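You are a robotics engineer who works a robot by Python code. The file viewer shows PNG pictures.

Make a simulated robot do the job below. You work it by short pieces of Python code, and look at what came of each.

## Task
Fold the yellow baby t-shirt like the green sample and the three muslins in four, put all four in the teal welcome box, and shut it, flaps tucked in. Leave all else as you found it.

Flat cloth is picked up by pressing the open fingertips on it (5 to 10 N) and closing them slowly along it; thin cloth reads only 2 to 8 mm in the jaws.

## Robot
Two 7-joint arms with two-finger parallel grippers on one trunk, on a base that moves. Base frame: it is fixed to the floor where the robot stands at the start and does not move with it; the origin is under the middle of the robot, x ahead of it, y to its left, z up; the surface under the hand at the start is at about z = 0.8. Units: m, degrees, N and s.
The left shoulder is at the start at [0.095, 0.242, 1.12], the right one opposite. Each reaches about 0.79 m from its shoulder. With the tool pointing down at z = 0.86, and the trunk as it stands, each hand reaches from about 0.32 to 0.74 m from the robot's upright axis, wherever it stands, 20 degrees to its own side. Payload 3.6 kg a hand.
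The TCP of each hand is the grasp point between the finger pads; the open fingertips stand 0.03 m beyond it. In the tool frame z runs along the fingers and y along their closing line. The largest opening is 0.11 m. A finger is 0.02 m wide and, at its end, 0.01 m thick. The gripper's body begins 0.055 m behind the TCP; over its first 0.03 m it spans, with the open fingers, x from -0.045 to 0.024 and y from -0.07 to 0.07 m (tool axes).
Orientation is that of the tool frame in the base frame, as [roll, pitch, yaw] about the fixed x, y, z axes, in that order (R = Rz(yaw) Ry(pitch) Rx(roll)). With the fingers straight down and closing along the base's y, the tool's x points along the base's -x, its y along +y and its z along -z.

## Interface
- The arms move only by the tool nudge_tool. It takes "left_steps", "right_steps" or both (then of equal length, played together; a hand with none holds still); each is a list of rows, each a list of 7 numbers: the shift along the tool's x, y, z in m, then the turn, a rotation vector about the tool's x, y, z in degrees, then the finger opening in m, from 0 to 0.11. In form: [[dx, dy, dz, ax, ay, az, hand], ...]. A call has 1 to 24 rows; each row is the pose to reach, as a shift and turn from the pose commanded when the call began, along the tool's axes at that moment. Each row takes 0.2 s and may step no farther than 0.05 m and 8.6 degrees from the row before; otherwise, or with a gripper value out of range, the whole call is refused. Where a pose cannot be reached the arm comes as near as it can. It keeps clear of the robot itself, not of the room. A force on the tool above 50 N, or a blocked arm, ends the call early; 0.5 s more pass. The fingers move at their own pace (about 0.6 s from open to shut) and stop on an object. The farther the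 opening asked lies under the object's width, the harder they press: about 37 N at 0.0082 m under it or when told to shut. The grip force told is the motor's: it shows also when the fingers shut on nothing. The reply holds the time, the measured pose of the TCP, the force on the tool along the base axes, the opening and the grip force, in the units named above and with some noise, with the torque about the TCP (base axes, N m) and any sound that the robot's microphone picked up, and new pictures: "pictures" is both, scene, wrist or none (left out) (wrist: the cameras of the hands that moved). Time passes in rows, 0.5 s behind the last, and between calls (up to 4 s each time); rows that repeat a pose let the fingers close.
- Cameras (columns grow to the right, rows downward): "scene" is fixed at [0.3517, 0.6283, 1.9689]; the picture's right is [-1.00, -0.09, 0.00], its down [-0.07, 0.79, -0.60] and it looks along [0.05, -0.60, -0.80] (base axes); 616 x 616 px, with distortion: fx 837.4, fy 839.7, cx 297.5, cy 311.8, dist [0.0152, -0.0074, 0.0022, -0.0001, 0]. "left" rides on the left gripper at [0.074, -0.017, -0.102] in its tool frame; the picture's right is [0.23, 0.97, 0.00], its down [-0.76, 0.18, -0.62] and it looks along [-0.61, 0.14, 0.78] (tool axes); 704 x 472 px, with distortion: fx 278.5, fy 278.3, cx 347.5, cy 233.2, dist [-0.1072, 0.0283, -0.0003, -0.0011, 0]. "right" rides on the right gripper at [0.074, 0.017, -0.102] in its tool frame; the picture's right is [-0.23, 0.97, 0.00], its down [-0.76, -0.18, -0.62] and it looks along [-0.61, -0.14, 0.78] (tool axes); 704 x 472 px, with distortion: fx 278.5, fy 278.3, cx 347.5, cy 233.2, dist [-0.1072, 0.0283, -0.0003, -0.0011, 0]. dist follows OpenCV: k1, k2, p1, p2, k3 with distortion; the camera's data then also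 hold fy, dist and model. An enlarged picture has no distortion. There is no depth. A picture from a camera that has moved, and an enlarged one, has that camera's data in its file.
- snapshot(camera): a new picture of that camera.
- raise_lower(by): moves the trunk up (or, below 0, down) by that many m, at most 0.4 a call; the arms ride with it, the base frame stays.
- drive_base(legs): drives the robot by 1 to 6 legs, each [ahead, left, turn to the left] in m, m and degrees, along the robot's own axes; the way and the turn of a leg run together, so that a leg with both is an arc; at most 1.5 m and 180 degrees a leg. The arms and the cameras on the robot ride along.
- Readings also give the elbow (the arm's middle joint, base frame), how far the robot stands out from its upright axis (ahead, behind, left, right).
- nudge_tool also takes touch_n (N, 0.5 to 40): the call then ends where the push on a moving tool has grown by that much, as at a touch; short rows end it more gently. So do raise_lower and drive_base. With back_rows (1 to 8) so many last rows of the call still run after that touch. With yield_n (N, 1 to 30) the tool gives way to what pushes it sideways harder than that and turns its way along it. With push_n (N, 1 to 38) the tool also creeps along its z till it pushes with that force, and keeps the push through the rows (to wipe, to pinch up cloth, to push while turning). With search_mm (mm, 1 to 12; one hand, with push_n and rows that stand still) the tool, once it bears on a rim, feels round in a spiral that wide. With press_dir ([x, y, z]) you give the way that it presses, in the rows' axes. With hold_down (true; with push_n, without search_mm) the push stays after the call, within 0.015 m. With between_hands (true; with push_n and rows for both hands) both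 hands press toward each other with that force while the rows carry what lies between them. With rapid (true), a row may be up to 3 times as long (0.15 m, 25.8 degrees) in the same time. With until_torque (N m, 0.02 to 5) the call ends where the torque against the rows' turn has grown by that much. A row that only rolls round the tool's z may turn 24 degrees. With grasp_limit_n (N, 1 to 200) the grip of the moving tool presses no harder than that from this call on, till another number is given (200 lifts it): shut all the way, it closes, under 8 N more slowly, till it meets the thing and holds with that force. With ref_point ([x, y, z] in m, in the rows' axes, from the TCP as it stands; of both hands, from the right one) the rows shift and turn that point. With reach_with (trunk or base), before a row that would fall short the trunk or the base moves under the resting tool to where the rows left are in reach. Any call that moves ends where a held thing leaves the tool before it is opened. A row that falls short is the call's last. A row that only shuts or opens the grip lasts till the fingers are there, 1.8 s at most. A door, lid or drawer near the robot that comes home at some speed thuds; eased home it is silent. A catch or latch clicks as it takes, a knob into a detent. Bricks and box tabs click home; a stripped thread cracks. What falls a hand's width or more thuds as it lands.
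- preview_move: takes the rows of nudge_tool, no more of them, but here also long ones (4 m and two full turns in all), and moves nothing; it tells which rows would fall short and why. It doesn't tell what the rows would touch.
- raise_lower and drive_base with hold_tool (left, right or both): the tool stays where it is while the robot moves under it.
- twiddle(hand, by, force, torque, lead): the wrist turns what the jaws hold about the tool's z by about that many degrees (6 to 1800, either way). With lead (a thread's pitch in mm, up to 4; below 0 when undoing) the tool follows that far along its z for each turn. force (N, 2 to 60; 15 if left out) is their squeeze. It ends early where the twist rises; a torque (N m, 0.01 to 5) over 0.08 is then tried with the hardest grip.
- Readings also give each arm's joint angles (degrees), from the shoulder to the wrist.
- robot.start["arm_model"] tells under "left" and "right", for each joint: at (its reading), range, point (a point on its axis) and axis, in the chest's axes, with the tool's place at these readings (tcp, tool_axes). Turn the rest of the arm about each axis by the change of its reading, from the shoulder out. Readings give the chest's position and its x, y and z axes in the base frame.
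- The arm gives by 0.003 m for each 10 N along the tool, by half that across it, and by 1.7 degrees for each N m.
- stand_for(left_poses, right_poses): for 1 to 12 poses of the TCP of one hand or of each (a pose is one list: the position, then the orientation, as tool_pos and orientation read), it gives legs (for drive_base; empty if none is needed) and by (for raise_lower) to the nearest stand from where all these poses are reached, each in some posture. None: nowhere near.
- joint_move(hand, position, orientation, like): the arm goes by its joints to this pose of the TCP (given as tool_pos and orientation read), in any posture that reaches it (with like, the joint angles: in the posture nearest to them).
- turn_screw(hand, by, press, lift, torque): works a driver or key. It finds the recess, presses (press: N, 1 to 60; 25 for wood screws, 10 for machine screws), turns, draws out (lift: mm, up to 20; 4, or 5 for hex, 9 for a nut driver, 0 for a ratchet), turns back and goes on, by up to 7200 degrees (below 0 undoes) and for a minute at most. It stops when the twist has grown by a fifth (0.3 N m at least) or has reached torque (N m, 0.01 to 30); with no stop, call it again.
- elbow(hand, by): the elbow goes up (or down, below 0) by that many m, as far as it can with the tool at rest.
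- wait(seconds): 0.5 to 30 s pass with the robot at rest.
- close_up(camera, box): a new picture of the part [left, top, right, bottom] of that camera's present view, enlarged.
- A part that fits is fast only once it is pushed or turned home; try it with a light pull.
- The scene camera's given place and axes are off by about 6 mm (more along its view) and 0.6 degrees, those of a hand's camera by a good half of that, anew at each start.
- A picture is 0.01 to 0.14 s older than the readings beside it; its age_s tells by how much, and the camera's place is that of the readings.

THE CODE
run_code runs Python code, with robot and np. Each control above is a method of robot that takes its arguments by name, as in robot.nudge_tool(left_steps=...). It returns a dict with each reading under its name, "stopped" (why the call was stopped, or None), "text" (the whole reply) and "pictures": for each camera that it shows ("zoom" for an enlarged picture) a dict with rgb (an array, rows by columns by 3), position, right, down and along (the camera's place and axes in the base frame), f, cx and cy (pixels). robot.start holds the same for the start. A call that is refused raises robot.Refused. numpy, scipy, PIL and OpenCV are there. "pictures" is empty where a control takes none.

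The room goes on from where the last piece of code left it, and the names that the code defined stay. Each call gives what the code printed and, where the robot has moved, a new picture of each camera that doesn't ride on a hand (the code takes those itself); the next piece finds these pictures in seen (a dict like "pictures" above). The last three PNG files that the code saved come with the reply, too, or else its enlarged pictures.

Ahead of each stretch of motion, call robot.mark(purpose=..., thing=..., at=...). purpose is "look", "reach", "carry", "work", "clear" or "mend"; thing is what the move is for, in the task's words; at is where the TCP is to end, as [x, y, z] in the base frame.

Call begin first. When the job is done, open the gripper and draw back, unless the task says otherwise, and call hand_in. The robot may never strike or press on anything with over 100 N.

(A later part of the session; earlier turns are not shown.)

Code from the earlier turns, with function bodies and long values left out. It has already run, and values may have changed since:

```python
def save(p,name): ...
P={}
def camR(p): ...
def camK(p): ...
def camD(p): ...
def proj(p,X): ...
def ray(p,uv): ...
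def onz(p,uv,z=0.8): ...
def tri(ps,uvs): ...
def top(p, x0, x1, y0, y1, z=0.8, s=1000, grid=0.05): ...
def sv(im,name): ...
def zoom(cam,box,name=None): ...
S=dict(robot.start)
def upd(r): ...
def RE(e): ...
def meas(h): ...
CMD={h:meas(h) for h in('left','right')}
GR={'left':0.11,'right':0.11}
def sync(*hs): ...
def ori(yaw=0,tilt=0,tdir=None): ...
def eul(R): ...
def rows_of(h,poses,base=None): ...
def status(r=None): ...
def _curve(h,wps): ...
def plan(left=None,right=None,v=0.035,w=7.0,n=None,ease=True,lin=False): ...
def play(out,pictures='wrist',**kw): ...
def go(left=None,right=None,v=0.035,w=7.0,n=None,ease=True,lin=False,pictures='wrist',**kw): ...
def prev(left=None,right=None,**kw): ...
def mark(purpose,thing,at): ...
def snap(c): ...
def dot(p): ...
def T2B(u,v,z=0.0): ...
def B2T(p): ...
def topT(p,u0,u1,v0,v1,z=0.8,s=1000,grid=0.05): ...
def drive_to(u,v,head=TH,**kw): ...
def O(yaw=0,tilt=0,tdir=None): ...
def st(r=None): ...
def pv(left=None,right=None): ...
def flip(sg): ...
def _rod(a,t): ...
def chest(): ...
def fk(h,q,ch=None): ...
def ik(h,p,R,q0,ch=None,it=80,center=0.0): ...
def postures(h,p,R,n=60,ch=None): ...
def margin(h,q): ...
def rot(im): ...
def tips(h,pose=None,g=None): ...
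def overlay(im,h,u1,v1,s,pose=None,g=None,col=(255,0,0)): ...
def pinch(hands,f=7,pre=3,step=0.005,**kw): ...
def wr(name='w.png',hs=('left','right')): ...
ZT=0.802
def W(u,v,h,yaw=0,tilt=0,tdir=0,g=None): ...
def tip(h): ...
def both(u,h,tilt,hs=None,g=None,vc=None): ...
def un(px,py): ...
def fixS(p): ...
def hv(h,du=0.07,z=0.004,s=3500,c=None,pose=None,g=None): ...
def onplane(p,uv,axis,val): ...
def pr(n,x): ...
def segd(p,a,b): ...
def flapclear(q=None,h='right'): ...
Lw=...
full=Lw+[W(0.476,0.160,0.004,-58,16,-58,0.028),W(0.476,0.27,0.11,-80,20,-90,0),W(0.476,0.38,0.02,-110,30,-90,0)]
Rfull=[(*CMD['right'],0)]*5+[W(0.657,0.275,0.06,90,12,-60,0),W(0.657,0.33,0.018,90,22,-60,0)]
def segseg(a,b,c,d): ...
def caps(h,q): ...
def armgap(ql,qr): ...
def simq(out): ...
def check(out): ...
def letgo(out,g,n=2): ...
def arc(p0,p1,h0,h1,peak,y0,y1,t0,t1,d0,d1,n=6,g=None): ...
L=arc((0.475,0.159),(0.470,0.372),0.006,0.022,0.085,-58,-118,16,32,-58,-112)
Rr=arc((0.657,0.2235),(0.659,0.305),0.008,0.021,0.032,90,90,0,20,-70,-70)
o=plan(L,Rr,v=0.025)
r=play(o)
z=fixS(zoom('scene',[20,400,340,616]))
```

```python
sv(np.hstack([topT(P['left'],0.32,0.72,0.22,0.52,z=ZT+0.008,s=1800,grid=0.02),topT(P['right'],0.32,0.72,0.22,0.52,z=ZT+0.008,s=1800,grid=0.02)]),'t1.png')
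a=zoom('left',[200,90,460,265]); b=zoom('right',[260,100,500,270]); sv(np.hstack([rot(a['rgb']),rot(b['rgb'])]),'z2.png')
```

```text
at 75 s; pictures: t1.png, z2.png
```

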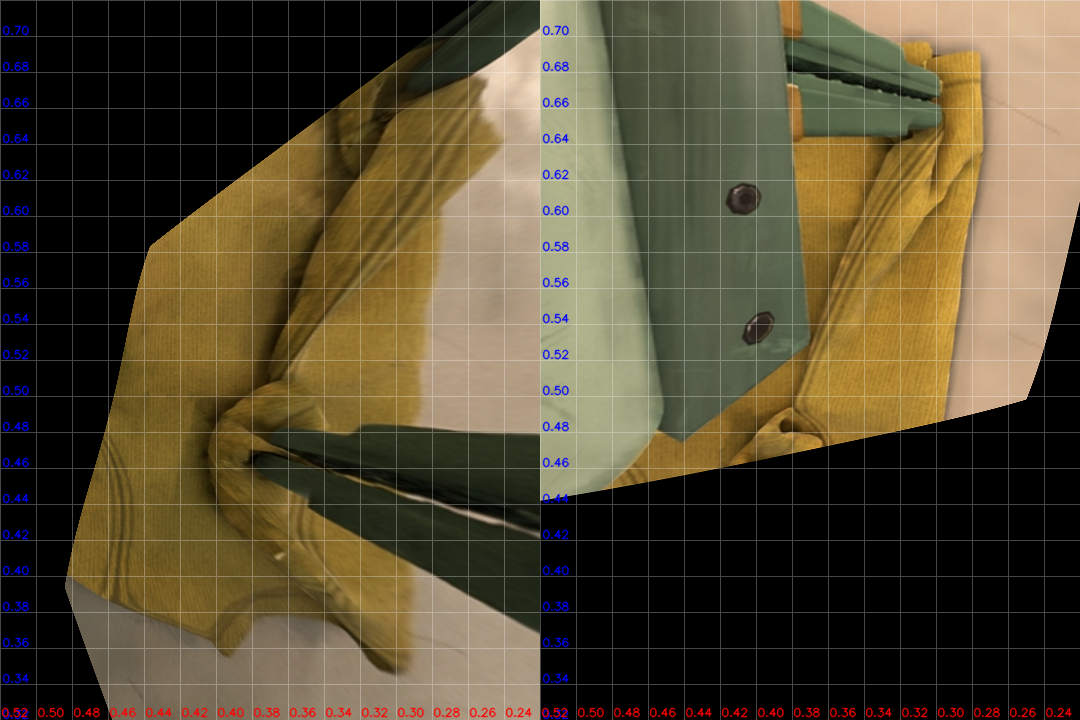

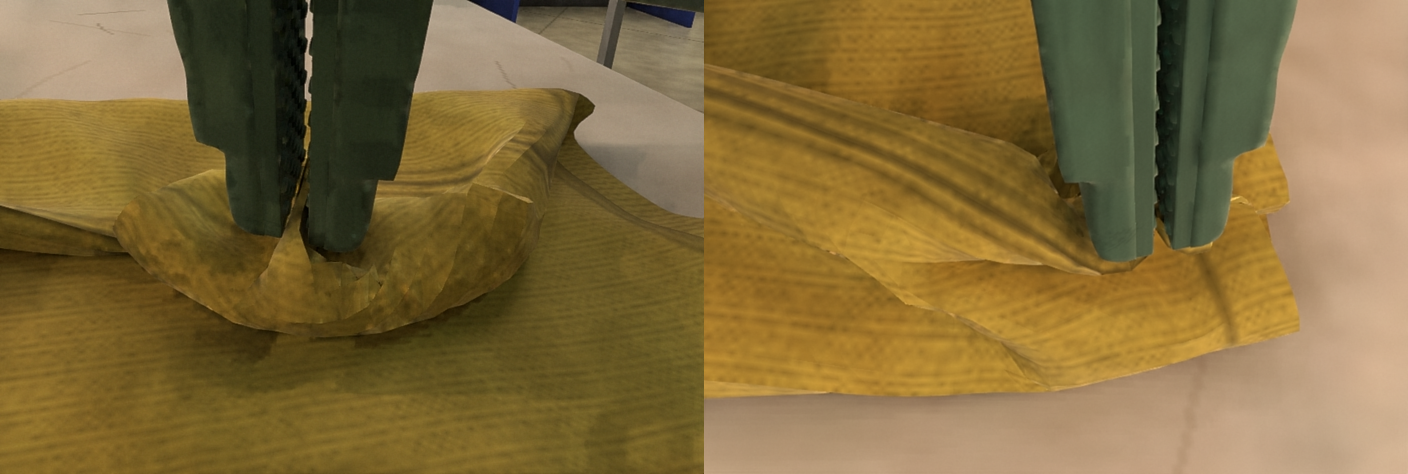

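```python
sync()
L=[W(0.471,0.335,0.08,-105,30,-105),W(0.472,0.287,0.108,-95,26,-95),W(0.472,0.258,0.088,-95,28,-95),W(0.472,0.297,0.072,-103,38,-103),W(0.472,0.334,0.03,-110,47,-108)]
Rr=[W(0.659,0.292,0.035,90,16,-70),W(0.660,0.275,0.043,90,14,-70),W(0.660,0.268,0.042,90,14,-70),W(0.660,0.285,0.038,90,17,-70),W(0.660,0.302,0.026,90,20,-70)]
o=plan(L,Rr,v=0.025); check(o); prev(L,Rr,v=0.025)
mark('mend','yellow t-shirt',L[-1][0])
r=play(o); st(r); wr(); print(tip('left'),tip('right'))
z=fixS(zoom('scene',[20,400,340,616]))
sv(topT(z,0.28,0.75,0.1,0.5,z=ZT+0.008,s=1600),'t1.png')
```

```text
arm gap (np.float64(0.008), 5, 5) row 10 flap 0.072 ikerr 0.0002
12 rows: every row is in reach
["left joints allow a turn about the tool's z of: [150.0, -250.0]", "right joints allow a turn about the tool's z of: [170.0, -170.0]"]
left uvz [0.4791 0.3549 0.8516] [178.0, 46.9, 59.6] F [0.1, 0.3, 0.7] open 0.0039 gf 7.9 q [68.6, 28.3, -71.4, 98.4, 117.0, -73.8, -33.0]
right uvz [0.6572 0.3113 0.8559] [-173.1, -19.0, -100.6] F [0.0, -0.1, -0.1] open 0.0021 gf 36.6 q [90.3, -2.3, -85.1, 48.7, 101.1, -119.5, 1.2]
t 82.1 base uv [0.0318 0.3671] -9.4 chest [0.109 0.369 1.124]
[0.4722 0.3341 0.0291] [0.6606 0.3015 0.0257]
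at 82 s; pictures: scene, w.png, t1.png
```

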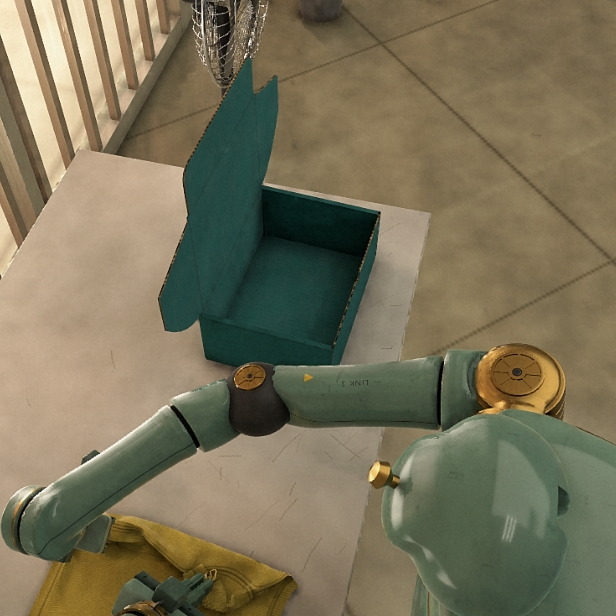

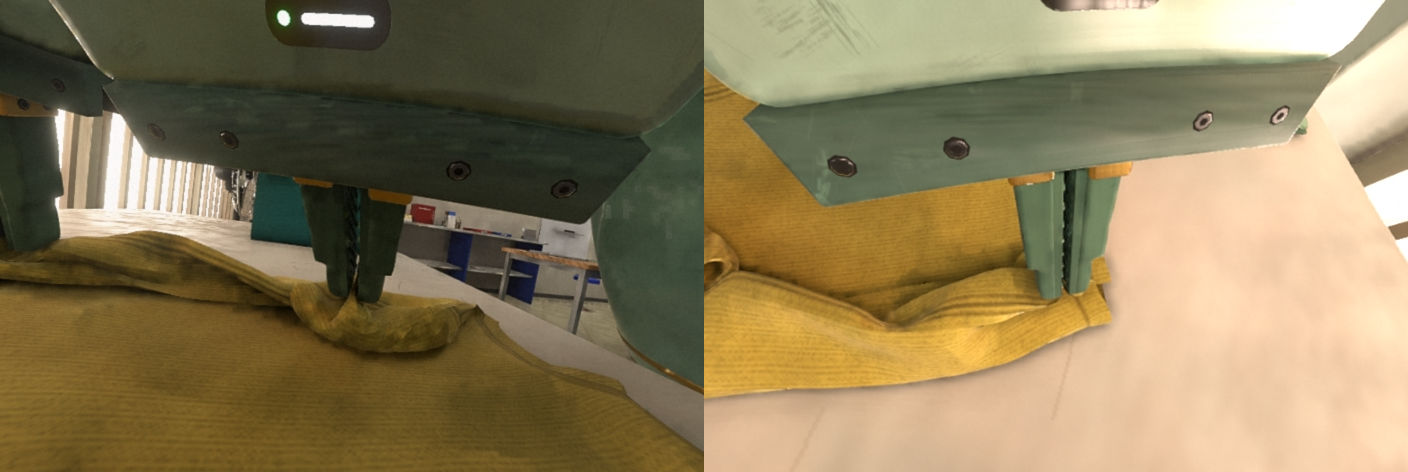

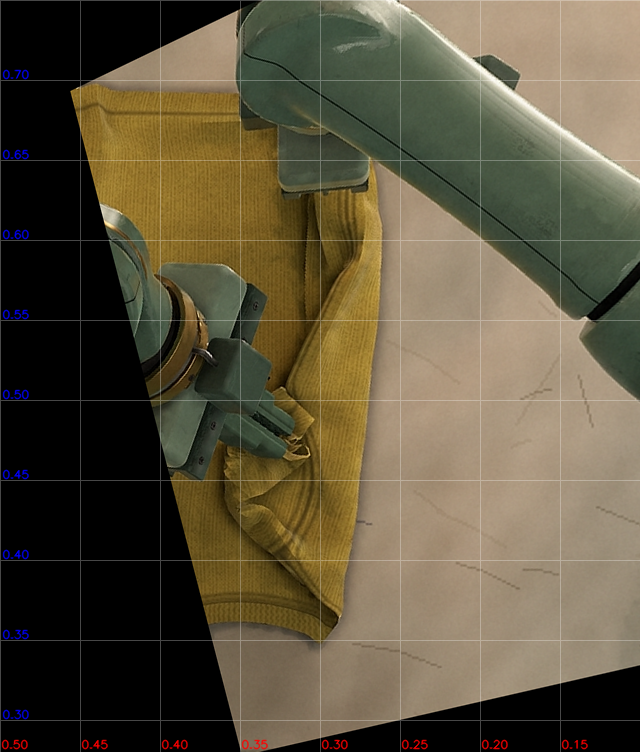

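```python
L=[W(0.470,0.341,0.03,-110,47,-108,0)]; Rr=[W(0.667,0.310,0.026,90,21,-70,0)]
o=plan(L,Rr,n=2,ease=False)
for h,w in(('left',L[0]),('right',Rr[0])): o[h]+=[(w[0],w[1],0.035)]*2
mark('work','yellow t-shirt',L[-1][0])
r=play(o); st(r); wr(); print(tip('left'),tip('right'))
z=fixS(zoom('scene',[20,400,340,616]))
sv(topT(z,0.28,0.75,0.1,0.5,z=ZT+0.008,s=1600),'t1.png')
```

```text
["left joints allow a turn about the tool's z of: [150.0, -250.0]", "right joints allow a turn about the tool's z of: [180.0, -170.0]"]
left uvz [0.477  0.3616 0.8514] [178.1, 46.8, 59.8] F [0.3, -0.2, 0.7] open 0.0348 gf 0.0 q [68.4, 29.5, -71.2, 99.3, 117.3, -74.0, -33.0]
right uvz [0.6634 0.32   0.8557] [-172.6, -19.8, -100.8] F [0.0, 0.1, 0.0] open 0.0351 gf 0.0 q [90.5, -6.0, -85.1, 42.5, 99.1, -118.1, -1.7]
t 83.3 base uv [0.0318 0.3671] -9.4 chest [0.108 0.369 1.124]
[0.4702 0.3409 0.0289] [0.667  0.3098 0.0257]
at 83 s; pictures: scene, w.png, t1.png
```

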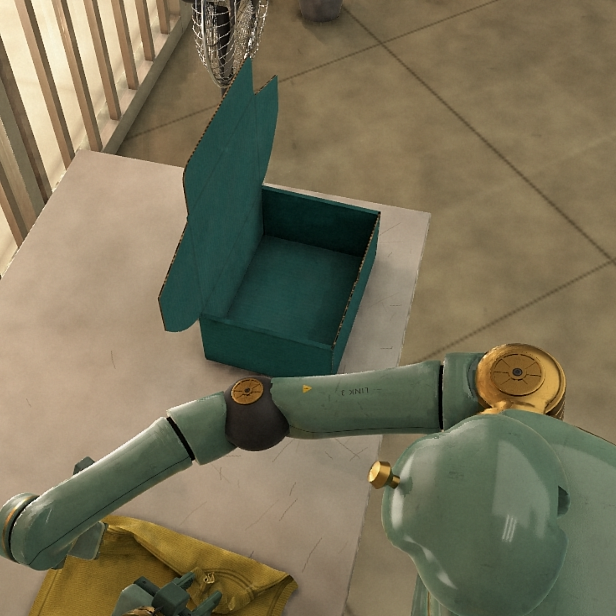

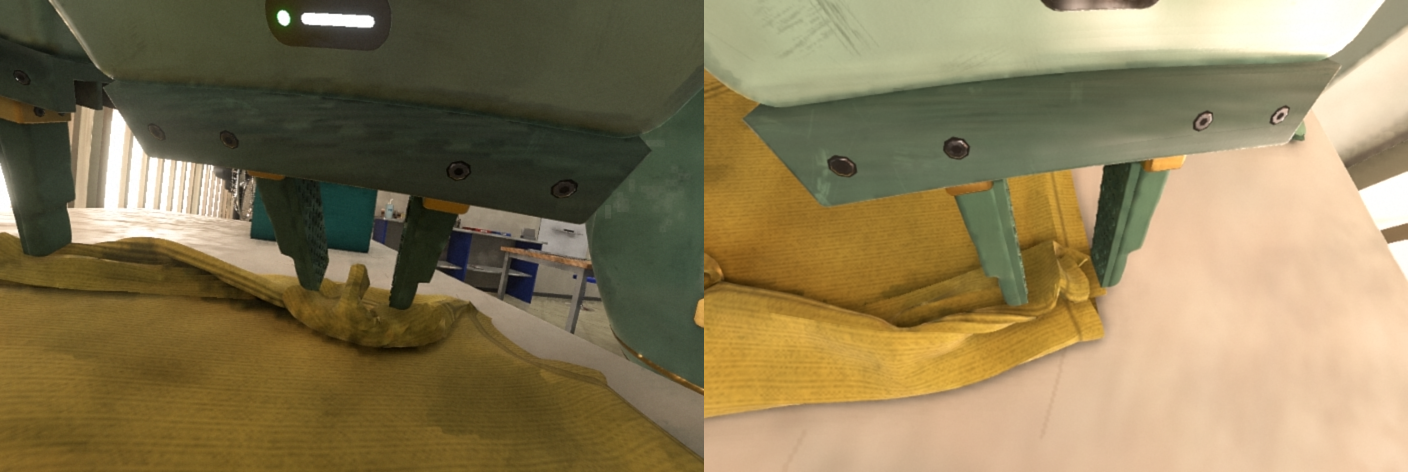

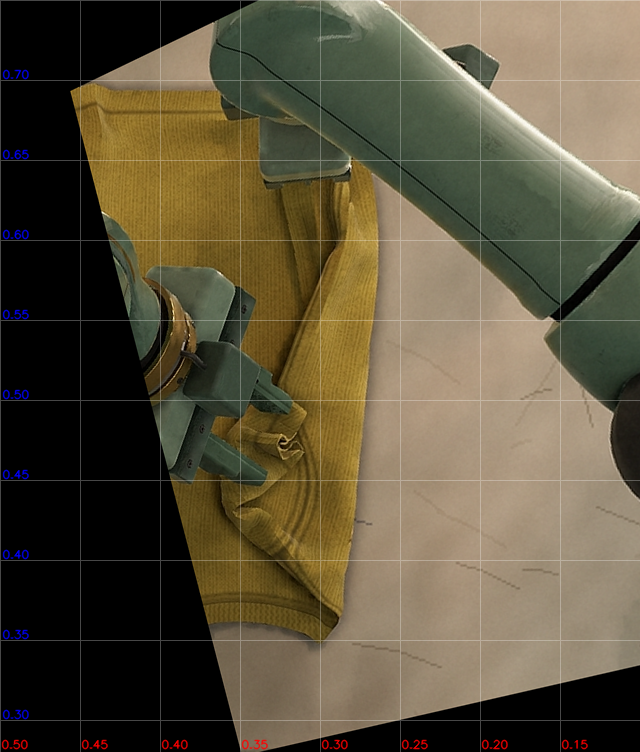

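```python
L=[W(0.470,0.325,0.023,-100,45,-100,0.022),W(0.470,0.37,0.021,-95,44,-95),W(0.470,0.415,0.020,-92,42,-92),W(0.49,0.47,0.07,-70,25,-80),W(0.56,0.52,0.12,-40,8,0)]
Rr=[W(0.655,0.303,0.017,90,20,-65,0.03),W(0.655,0.325,0.015,90,20,-55),W(0.652,0.345,0.015,90,20,-45),W(0.60,0.345,0.07,80,12,-30),W(0.50,0.32,0.12,55,5,0)]
o=plan(L,Rr,v=0.022); check(o); r=prev(L,Rr,v=0.022)
if 'every row' in r['text']:
    mark('work','yellow t-shirt',L[2][0])
    r=play(o); st(r); wr(); print(tip('left'),tip('right'))
    sv(np.hstack([topT(P[h],0.32,0.74,0.2,0.6,z=ZT+0.008,s=1600) for h in('left','right')]),'t1.png')
```

```text
arm gap (np.float64(0.01), 5, 5) row 0 flap 0.084 ikerr 0.0002
16 rows: every row is in reach
["left joints allow a turn about the tool's z of: [260.0, -140.0]", "right joints allow a turn about the tool's z of: [160.0, -270.0]"]
left uvz [0.5573 0.5191 0.9521] [175.0, 5.8, 130.3] F [-0.5, 0.0, -0.5] open 0.0218 gf 0.1 q [105.2, 36.7, -89.9, 104.3, 119.8, -107.3, 61.7]
right uvz [0.4978 0.3216 0.9516] [-175.8, 2.5, -134.6] F [0.0, 0.1, 0.0] open 0.0299 gf 0.2 q [104.4, 21.9, -88.4, 107.1, 124.2, -111.9, 67.0]
t 87.0 base uv [0.0318 0.3671] -9.4 chest [0.109 0.369 1.123]
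[0.5613 0.5191 0.1204] [0.5003 0.3214 0.1197]
at 87 s; pictures: scene, w.png, t1.png
```

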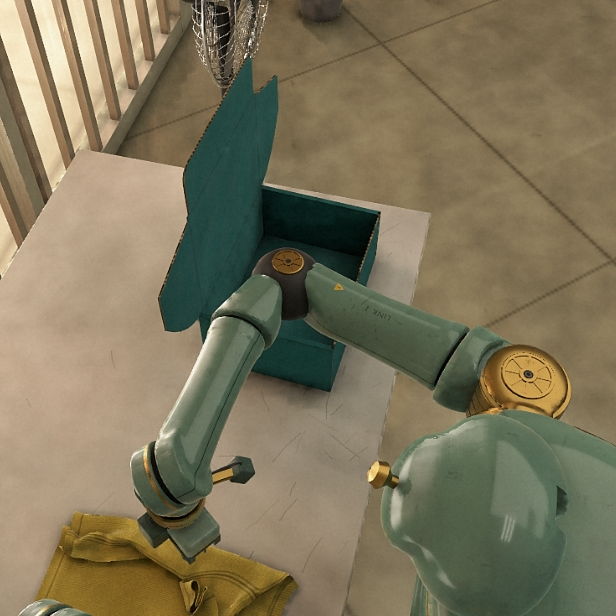

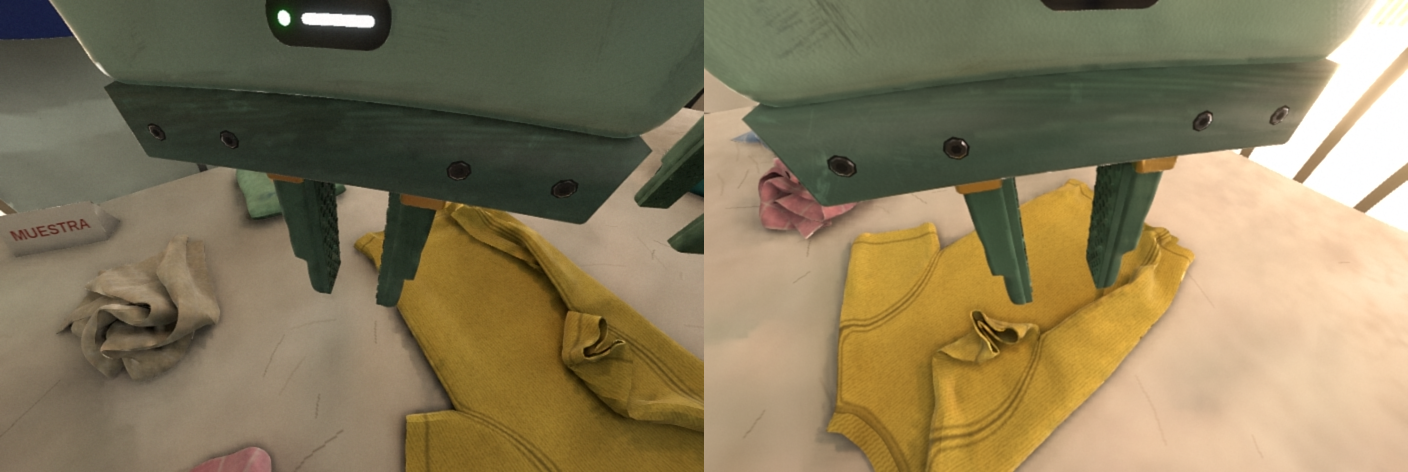

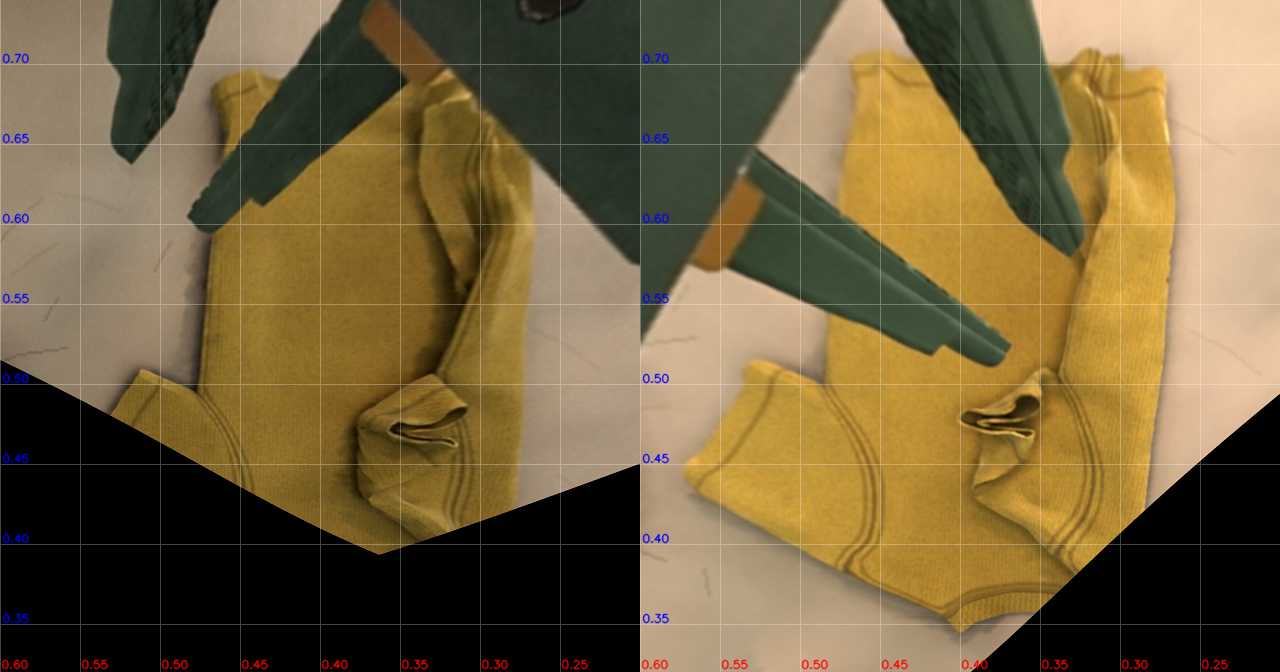

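```python
Rr=[W(0.480,0.305,0.04,85,18,-90,0.012),W(0.476,0.325,0.019,88,18,-90),W(0.476,0.37,0.016,88,18,-90),W(0.476,0.415,0.015,85,16,-90),W(0.474,0.47,0.05,30,4,-90,0.022),W(0.470,0.533,0.045,-32,0,0,0.022)]
L=[W(0.58,0.55,0.125,-35,8,0),W(0.59,0.57,0.13,-30,8,0),W(0.60,0.59,0.13,-25,8,0),W(0.62,0.61,0.13,-20,8,0),W(0.66,0.63,0.13,-10,8,0),W(0.68,0.63,0.13,0,8,0)]
o=plan(L,Rr,v=0.026,w=8); check(o); r=prev(L,Rr,v=0.026,w=8)
```

```text
arm gap (np.float64(0.049), 5, 8) row 2 flap 0.09 ikerr 0.0002
25 rows: every row is in reach
at 87 s; pictures: scene
```

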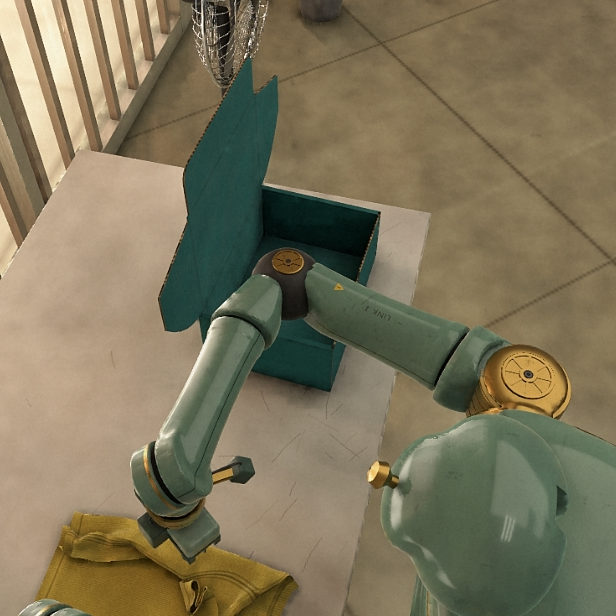

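```python
Rr=[W(0.480,0.305,0.04,45,12,-90,0.012),W(0.476,0.325,0.019,36,14,-90),W(0.476,0.37,0.016,24,14,-90),W(0.476,0.415,0.015,12,12,-90),W(0.474,0.47,0.05,-10,4,-90,0.022),W(0.470,0.533,0.045,-32,0,0,0.022)]
o=plan(L,Rr,v=0.026,w=8); check(o); r=prev(L,Rr,v=0.026,w=8)
if 'every row' in r['text']:
    mark('mend','yellow t-shirt',Rr[3][0])
    r=play(o); st(r); wr(); print(tip('left'),tip('right'))
    z=fixS(zoom('scene',[20,400,340,616]))
    sv(np.hstack([hv('right',du=0.09,s=3000),topT(z,0.33,0.73,0.2,0.5,z=ZT+0.008,s=1350)]),'t1.png')
```

```text
arm gap (np.float64(0.061), 5, 8) row 0 flap 0.09 ikerr 0.0002
15 rows: every row is in reach
["left joints allow a turn about the tool's z of: [250.0, -110.0]", "right joints allow a turn about the tool's z of: [30.0, -330.0]"]
left uvz [0.6779 0.6292 0.9613] [180.0, 7.9, 170.8] F [-0.4, 0.0, -0.3] open 0.0218 gf 0.1 q [105.2, 35.5, -89.5, 70.1, 120.0, -104.6, 67.6]
right uvz [0.4709 0.5344 0.8759] [-179.7, 0.0, 138.4] F [-0.2, 0.0, 0.1] open 0.0229 gf 0.1 q [104.4, -19.3, -103.8, 65.9, 126.0, -93.1, 144.2]
t 90.4 base uv [0.0318 0.3671] -9.4 chest [0.109 0.369 1.124]
[0.682  0.6292 0.1296] [0.4708 0.5343 0.0439]
at 90 s; pictures: scene, w.png, t1.png
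```

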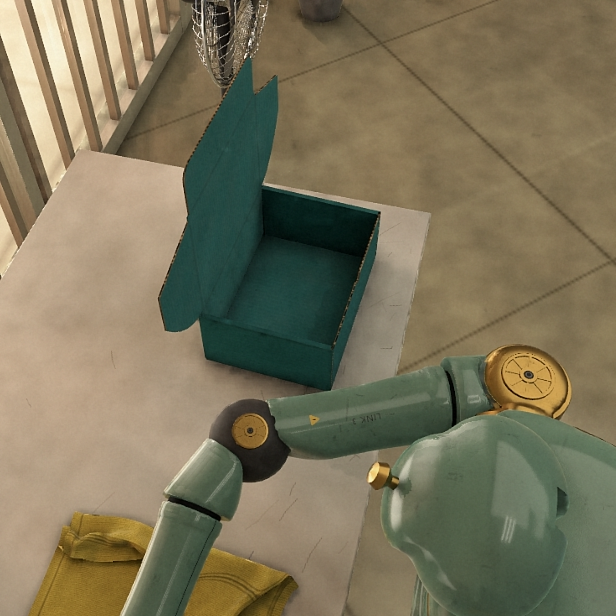

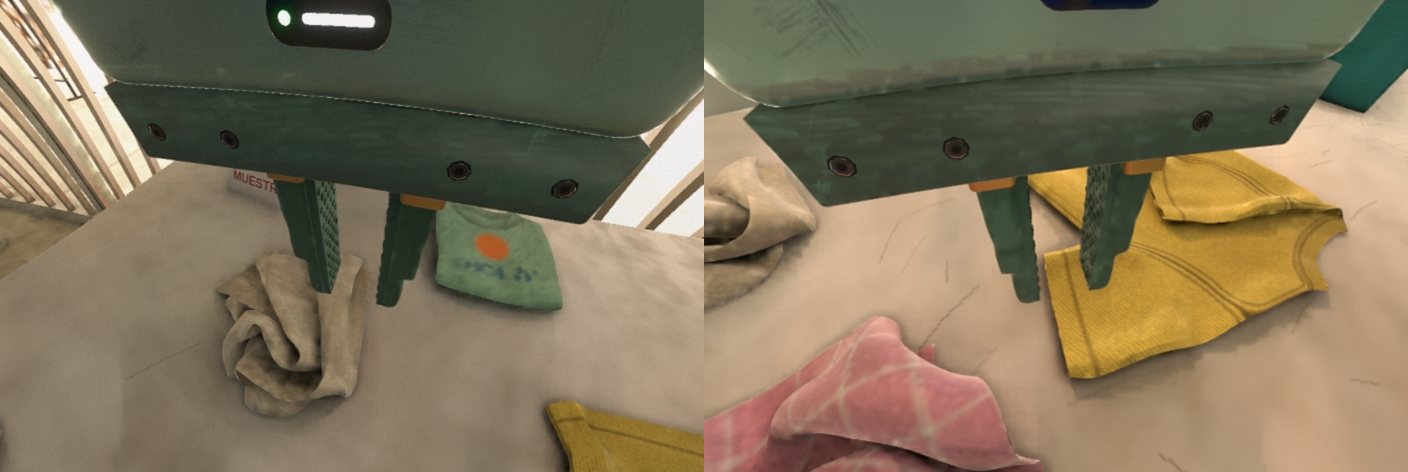

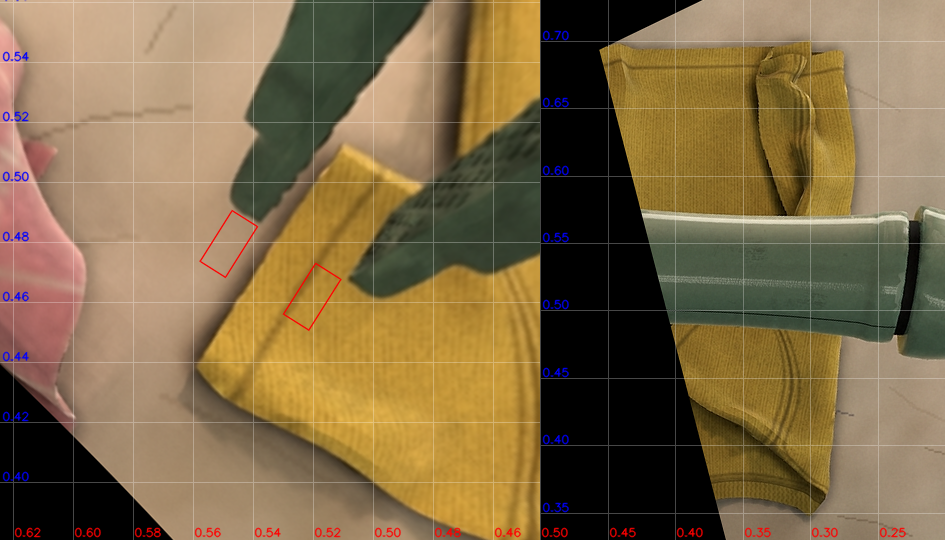

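```python
Rr=[W(0.468,0.5295,0.008,-32,0,0,0.025)]
mark('reach','yellow t-shirt',Rr[0][0])
r=go(right=Rr,v=0.02,pictures='none')
r=pinch(['right'],pre=3); st(r); print(tip('right'))
b=zoom('right',[260,100,460,235]); sv(np.hstack([rot(P['right']['rgb']),rot(b['rgb'])[:472]]),'w.png')
```

```text
["right joints allow a turn about the tool's z of: [30.0, -320.0]"]
left uvz [0.6773 0.6288 0.9619] [179.9, 7.9, 170.7] F [0.1, 0.0, -0.6] open 0.0218 gf 0.1 q [105.2, 35.5, -89.6, 70.2, 120.0, -104.7, 67.7]
right uvz [0.4689 0.5307 0.8357] [-179.6, 0.2, 138.4] F [-0.5, -1.1, 6.9] open 0.0023 gf 37.4 q [99.7, -19.6, -106.6, 64.9, 121.1, -89.6, 142.9]
t 93.5 base uv [0.0318 0.3671] -9.4 chest [0.109 0.369 1.124]
[0.4689 0.5304 0.0037]
at 94 s; pictures: scene, w.png
```

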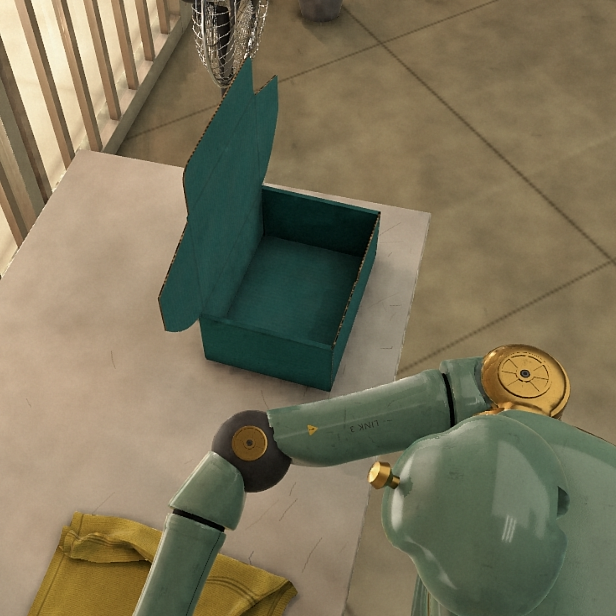

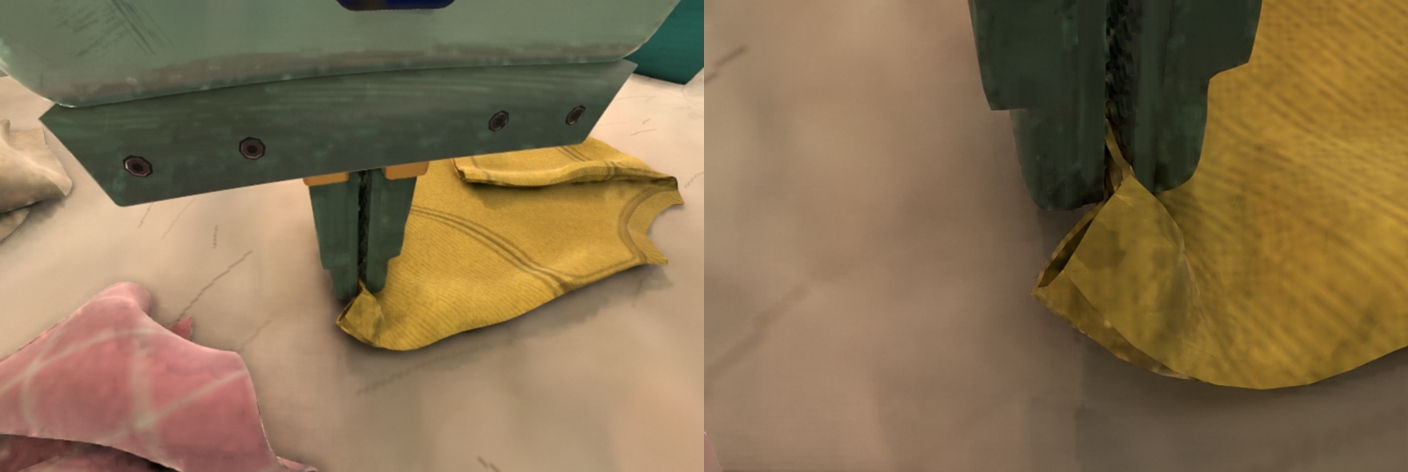

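```python
Rr=[W(0.469,0.527,0.012,-28,14,75),W(0.469,0.523,0.02,-25,26,78)]
L=[W(0.682,0.54,0.09,0,5,0,0.025),W(0.680,0.460,0.045,0,0,0,0.025)]
o=plan(L,Rr,v=0.035); check(o); r=prev(L,Rr,v=0.035)
if 'every row' in r['text']:
    mark('reach','yellow t-shirt',W(0.68,0.46,0.003)[0])
    r=play(o); st(r); wr(); print(tip('left'),tip('right'))
    z=fixS(zoom('scene',[20,400,340,616]))
    sv(np.hstack([hv('left',du=0.09,s=3000),topT(z,0.33,0.73,0.2,0.5,z=ZT+0.008,s=1350)]),'t1.png')
```

```text
arm gap (np.float64(0.052), 7, 8) row 6 flap 0.119 ikerr 0.0002
7 rows: every row is in reach
["left joints allow a turn about the tool's z of: [250.0, -110.0]", "right joints allow a turn about the tool's z of: [30.0, -310.0]"]
left uvz [0.6805 0.4586 0.8762] [179.7, -0.1, 170.6] F [-0.3, 0.4, -0.3] open 0.0247 gf 0.2 q [97.1, 6.5, -91.1, 45.6, 119.7, -103.3, 71.5]
right uvz [0.4663 0.5097 0.846 ] [154.5, -5.7, 146.9] F [-0.2, 0.0, -0.1] open 0.0023 gf 36.9 q [95.2, 2.0, -101.4, 94.3, 90.6, -63.3, 139.5]
t 95.9 base uv [0.0318 0.3671] -9.4 chest [0.109 0.369 1.123]
[0.6805 0.4588 0.0442] [0.469  0.5227 0.0171]
at 96 s; pictures: scene, w.png, t1.png
```

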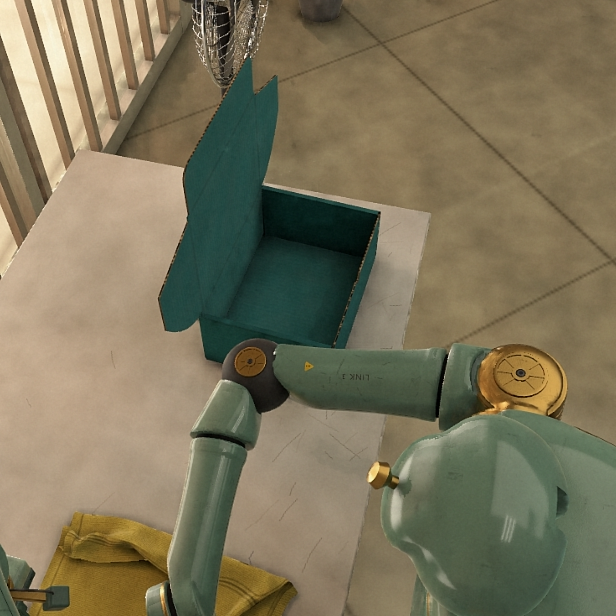

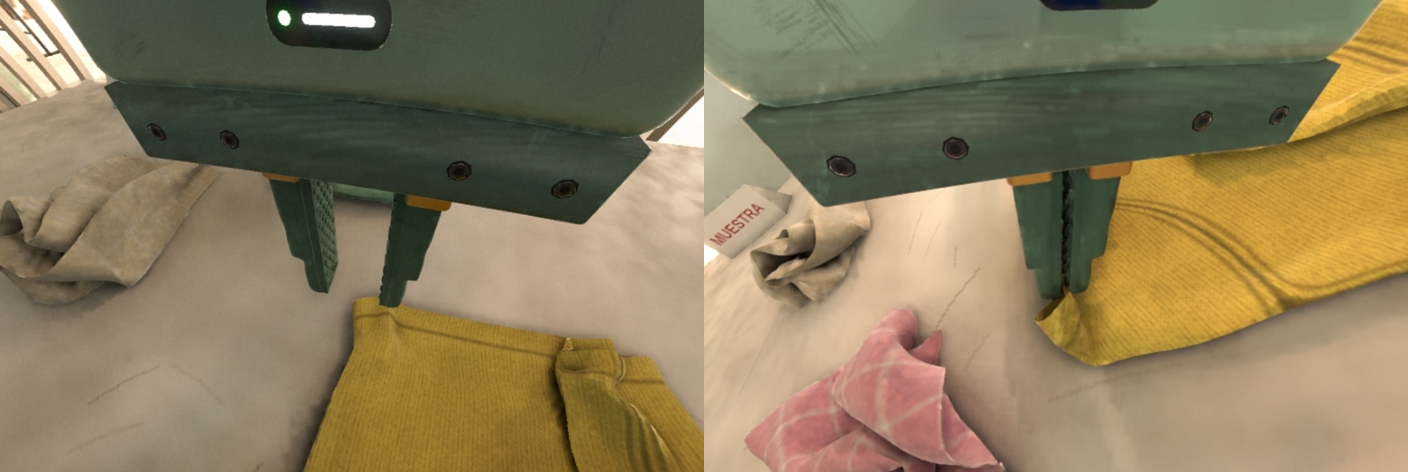

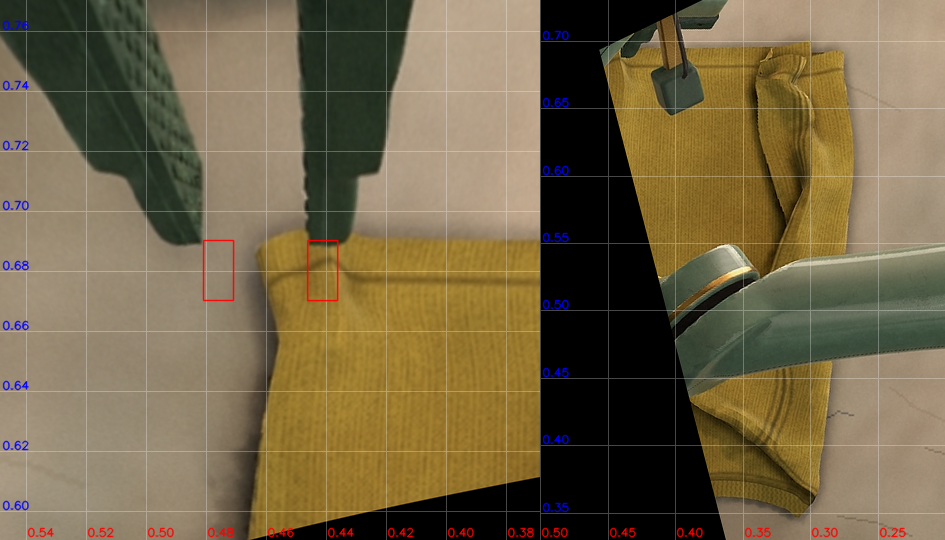

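```python
L=[W(0.679,0.4545,0.006,0,0,0,0.021)]
r=go(left=L,v=0.02,pictures='none')
r=pinch(['left'],pre=3); st(r); print(tip('left'))
b=zoom('left',[250,80,470,228]); sv(np.hstack([rot(P['left']['rgb']),rot(b['rgb'])[:472]]),'w.png')
z=fixS(zoom('scene',[20,400,340,616]))
sv(np.hstack([topT(P['left'],0.55,0.73,0.25,0.52,z=ZT+0.005,s=3000,grid=0.02),topT(z,0.33,0.73,0.2,0.5,z=ZT+0.008,s=1350)]),'t1.png')
```

```text
["left joints allow a turn about the tool's z of: [240.0, -110.0]"]
left uvz [0.6794 0.453  0.8324] [179.9, -0.1, 170.7] F [0.5, -0.9, 6.8] open 0.0039 gf 9.8 q [92.5, 4.0, -91.0, 41.1, 114.9, -98.2, 67.6]
right uvz [0.4658 0.5096 0.8462] [154.4, -5.7, 146.9] F [-0.4, 0.0, 0.1] open 0.0023 gf 37.2 q [95.2, 2.0, -101.4, 94.3, 90.6, -63.3, 139.5]
t 103.7 base uv [0.0318 0.3671] -9.4 chest [0.108 0.369 1.124]
[6.794e-01 4.530e-01 4.000e-04]
at 104 s; pictures: scene, w.png, t1.png
```

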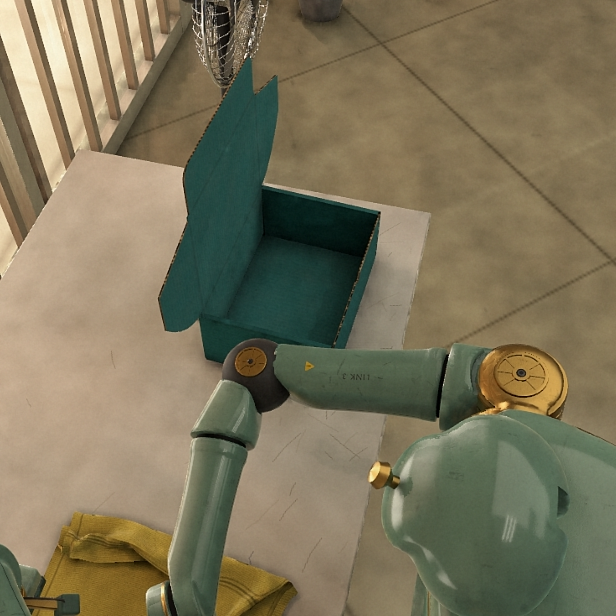

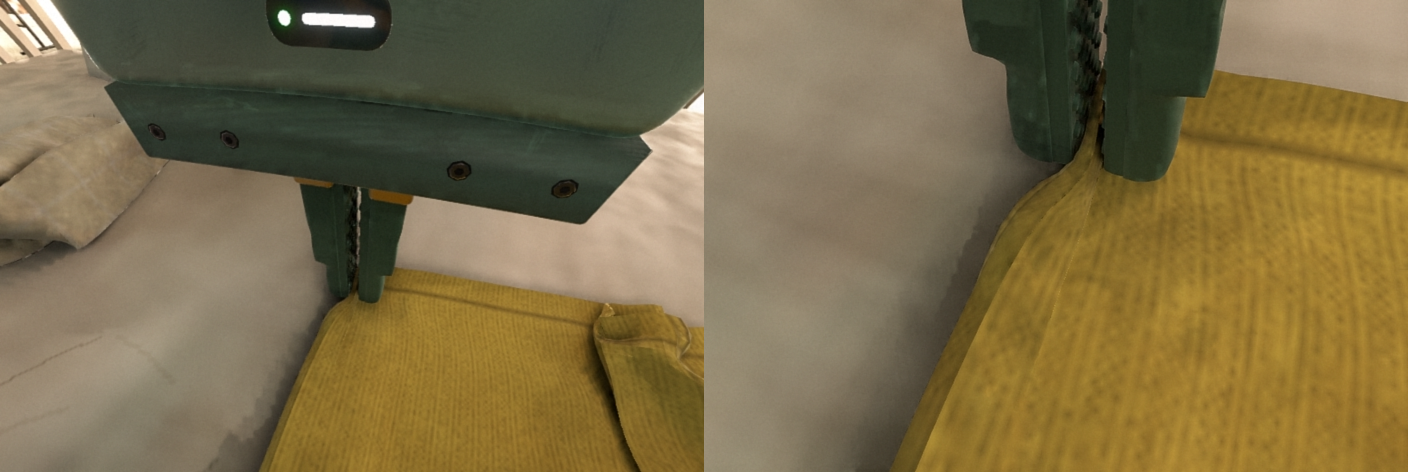

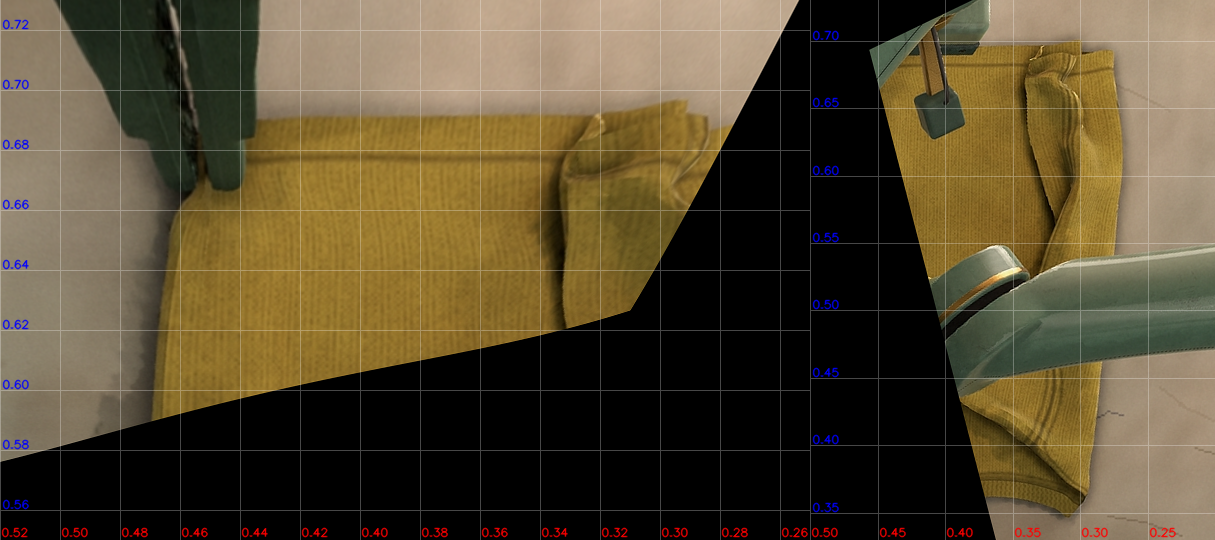

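```python
sync()
Rr=arc((0.469,0.523),(0.469,0.347),0.018,0.03,0.078,-25,22,26,45,78,102)
L=arc((0.679,0.453),(0.681,0.398),0.004,0.021,0.02,0,0,0,32,58,58)
o=plan(L,Rr,v=0.025); check(o); r=prev(L,Rr,v=0.025)
if 'every row' in r['text']:
    mark('work','yellow t-shirt',Rr[-1][0])
    r=play(o); st(r); wr(); print(tip('left'),tip('right'))
    z=fixS(zoom('scene',[20,400,340,616]))
    sv(np.hstack([topT(p,0.33,0.73,0.23,0.5,z=ZT+0.008,s=1600,grid=0.02) for p in(P['left'],P['right'],z)]),'t1.png')
```

```text
arm gap (np.float64(0.011), 7, 8) row 11 flap 0.08 ikerr 0.0001
12 rows: every row is in reach
["left joints allow a turn about the tool's z of: [260.0, -80.0]", "right joints allow a turn about the tool's z of: [170.0, -230.0]"]
left uvz [0.6723 0.3854 0.8452] [151.8, 16.5, 166.3] F [-0.8, -0.4, -0.5] open 0.0036 gf 9.4 q [94.2, -16.2, -105.7, 33.9, 100.0, -106.0, 88.0]
right uvz [0.4742 0.3261 0.8522] [135.2, 6.9, -170.0] F [-0.5, 0.1, 0.1] open 0.0023 gf 37.3 q [77.5, 41.0, -83.6, 107.2, 118.1, -60.5, 47.6]
t 106.7 base uv [0.0318 0.3671] -9.4 chest [0.109 0.369 1.124]
[0.6808 0.399  0.0178] [0.4697 0.3469 0.0291]
at 107 s; pictures: scene, w.png, t1.png
```

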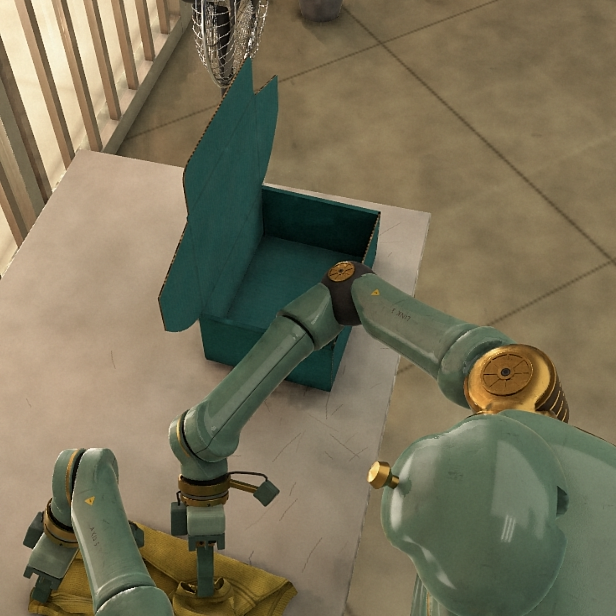

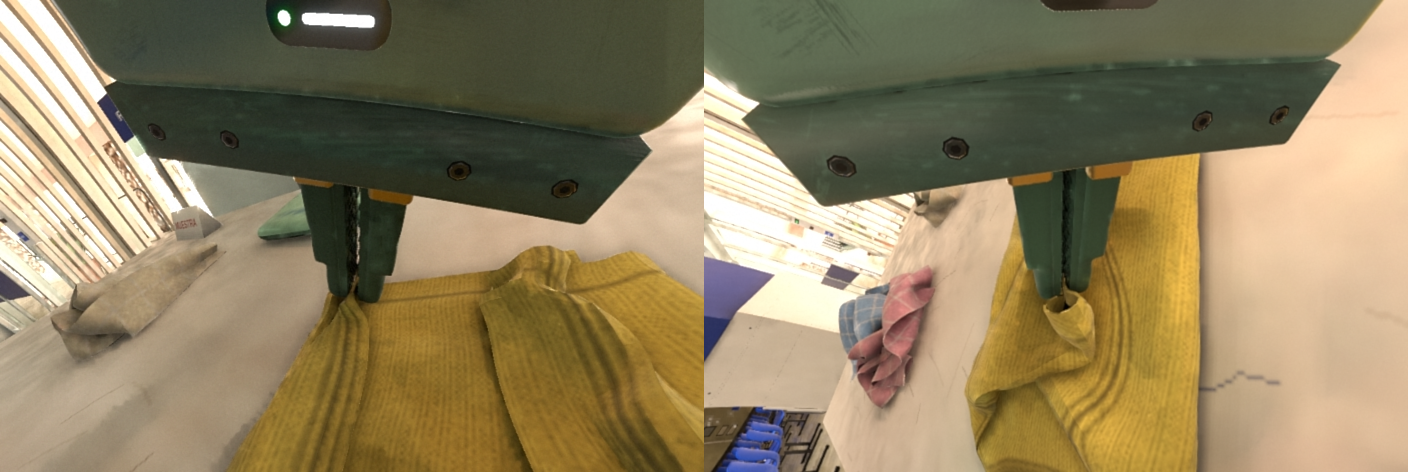

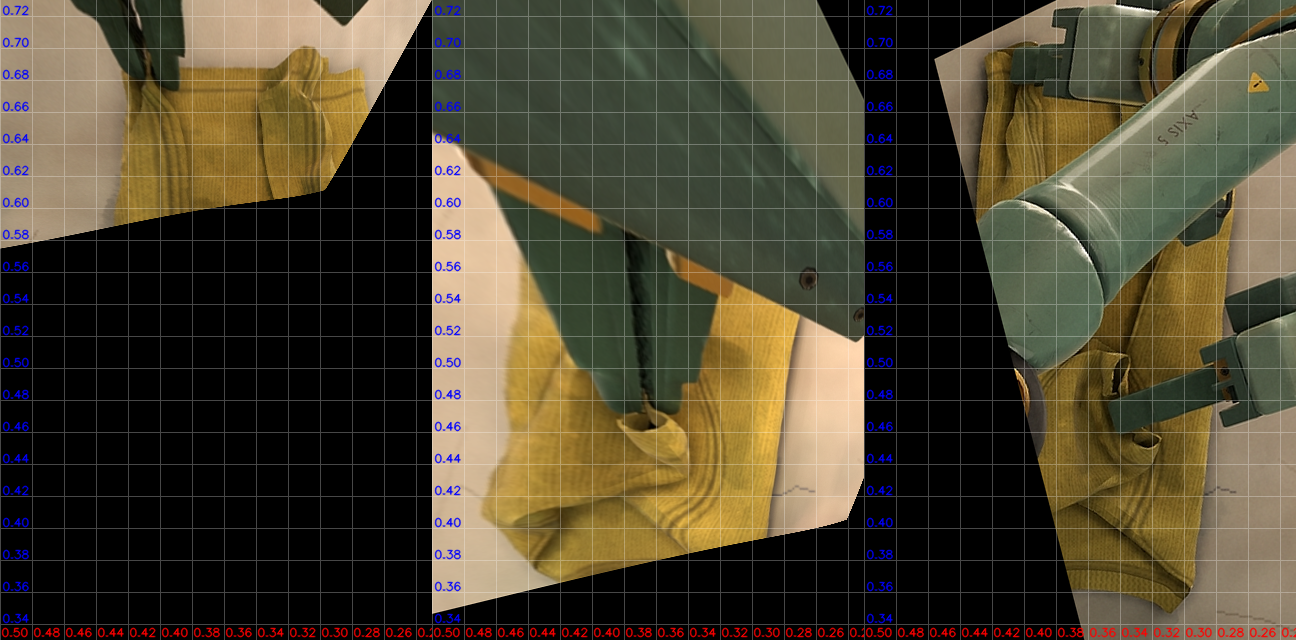

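```python
Rr=[W(0.475,0.319,0.027,24,45,102)]
L=[W(0.682,0.391,0.020,0,32,58)]
o=plan(L,Rr,v=0.012); check(o)
mark('work','yellow t-shirt',Rr[-1][0])
r=play(o); st(r); wr(); print(tip('left'),tip('right'))
z=fixS(zoom('scene',[20,400,340,616]))
sv(np.hstack([topT(p,0.33,0.73,0.23,0.5,z=ZT+0.014,s=1600,grid=0.02) for p in(P['left'],P['right'],z)]),'t1.png')
```

```text
arm gap (np.float64(0.014), 7, 8) row 0 flap 0.069 ikerr 0.0002
["left joints allow a turn about the tool's z of: [250.0, -90.0]", "right joints allow a turn about the tool's z of: [170.0, -230.0]"]
left uvz [0.6733 0.3784 0.8437] [151.9, 16.4, 166.3] F [-0.5, -0.4, -0.9] open 0.0036 gf 9.6 q [93.3, -19.1, -105.5, 28.5, 99.3, -105.0, 85.3]
right uvz [0.4804 0.2988 0.8495] [135.4, 8.3, -168.7] F [-0.1, 0.1, 0.1] open 0.0023 gf 37.2 q [76.3, 44.6, -82.0, 106.5, 121.6, -62.7, 41.3]
t 108.0 base uv [0.0318 0.3671] -9.4 chest [0.109 0.369 1.123]
[0.6818 0.3919 0.0163] [0.4759 0.3196 0.0264]
at 108 s; pictures: scene, w.png, t1.png
```

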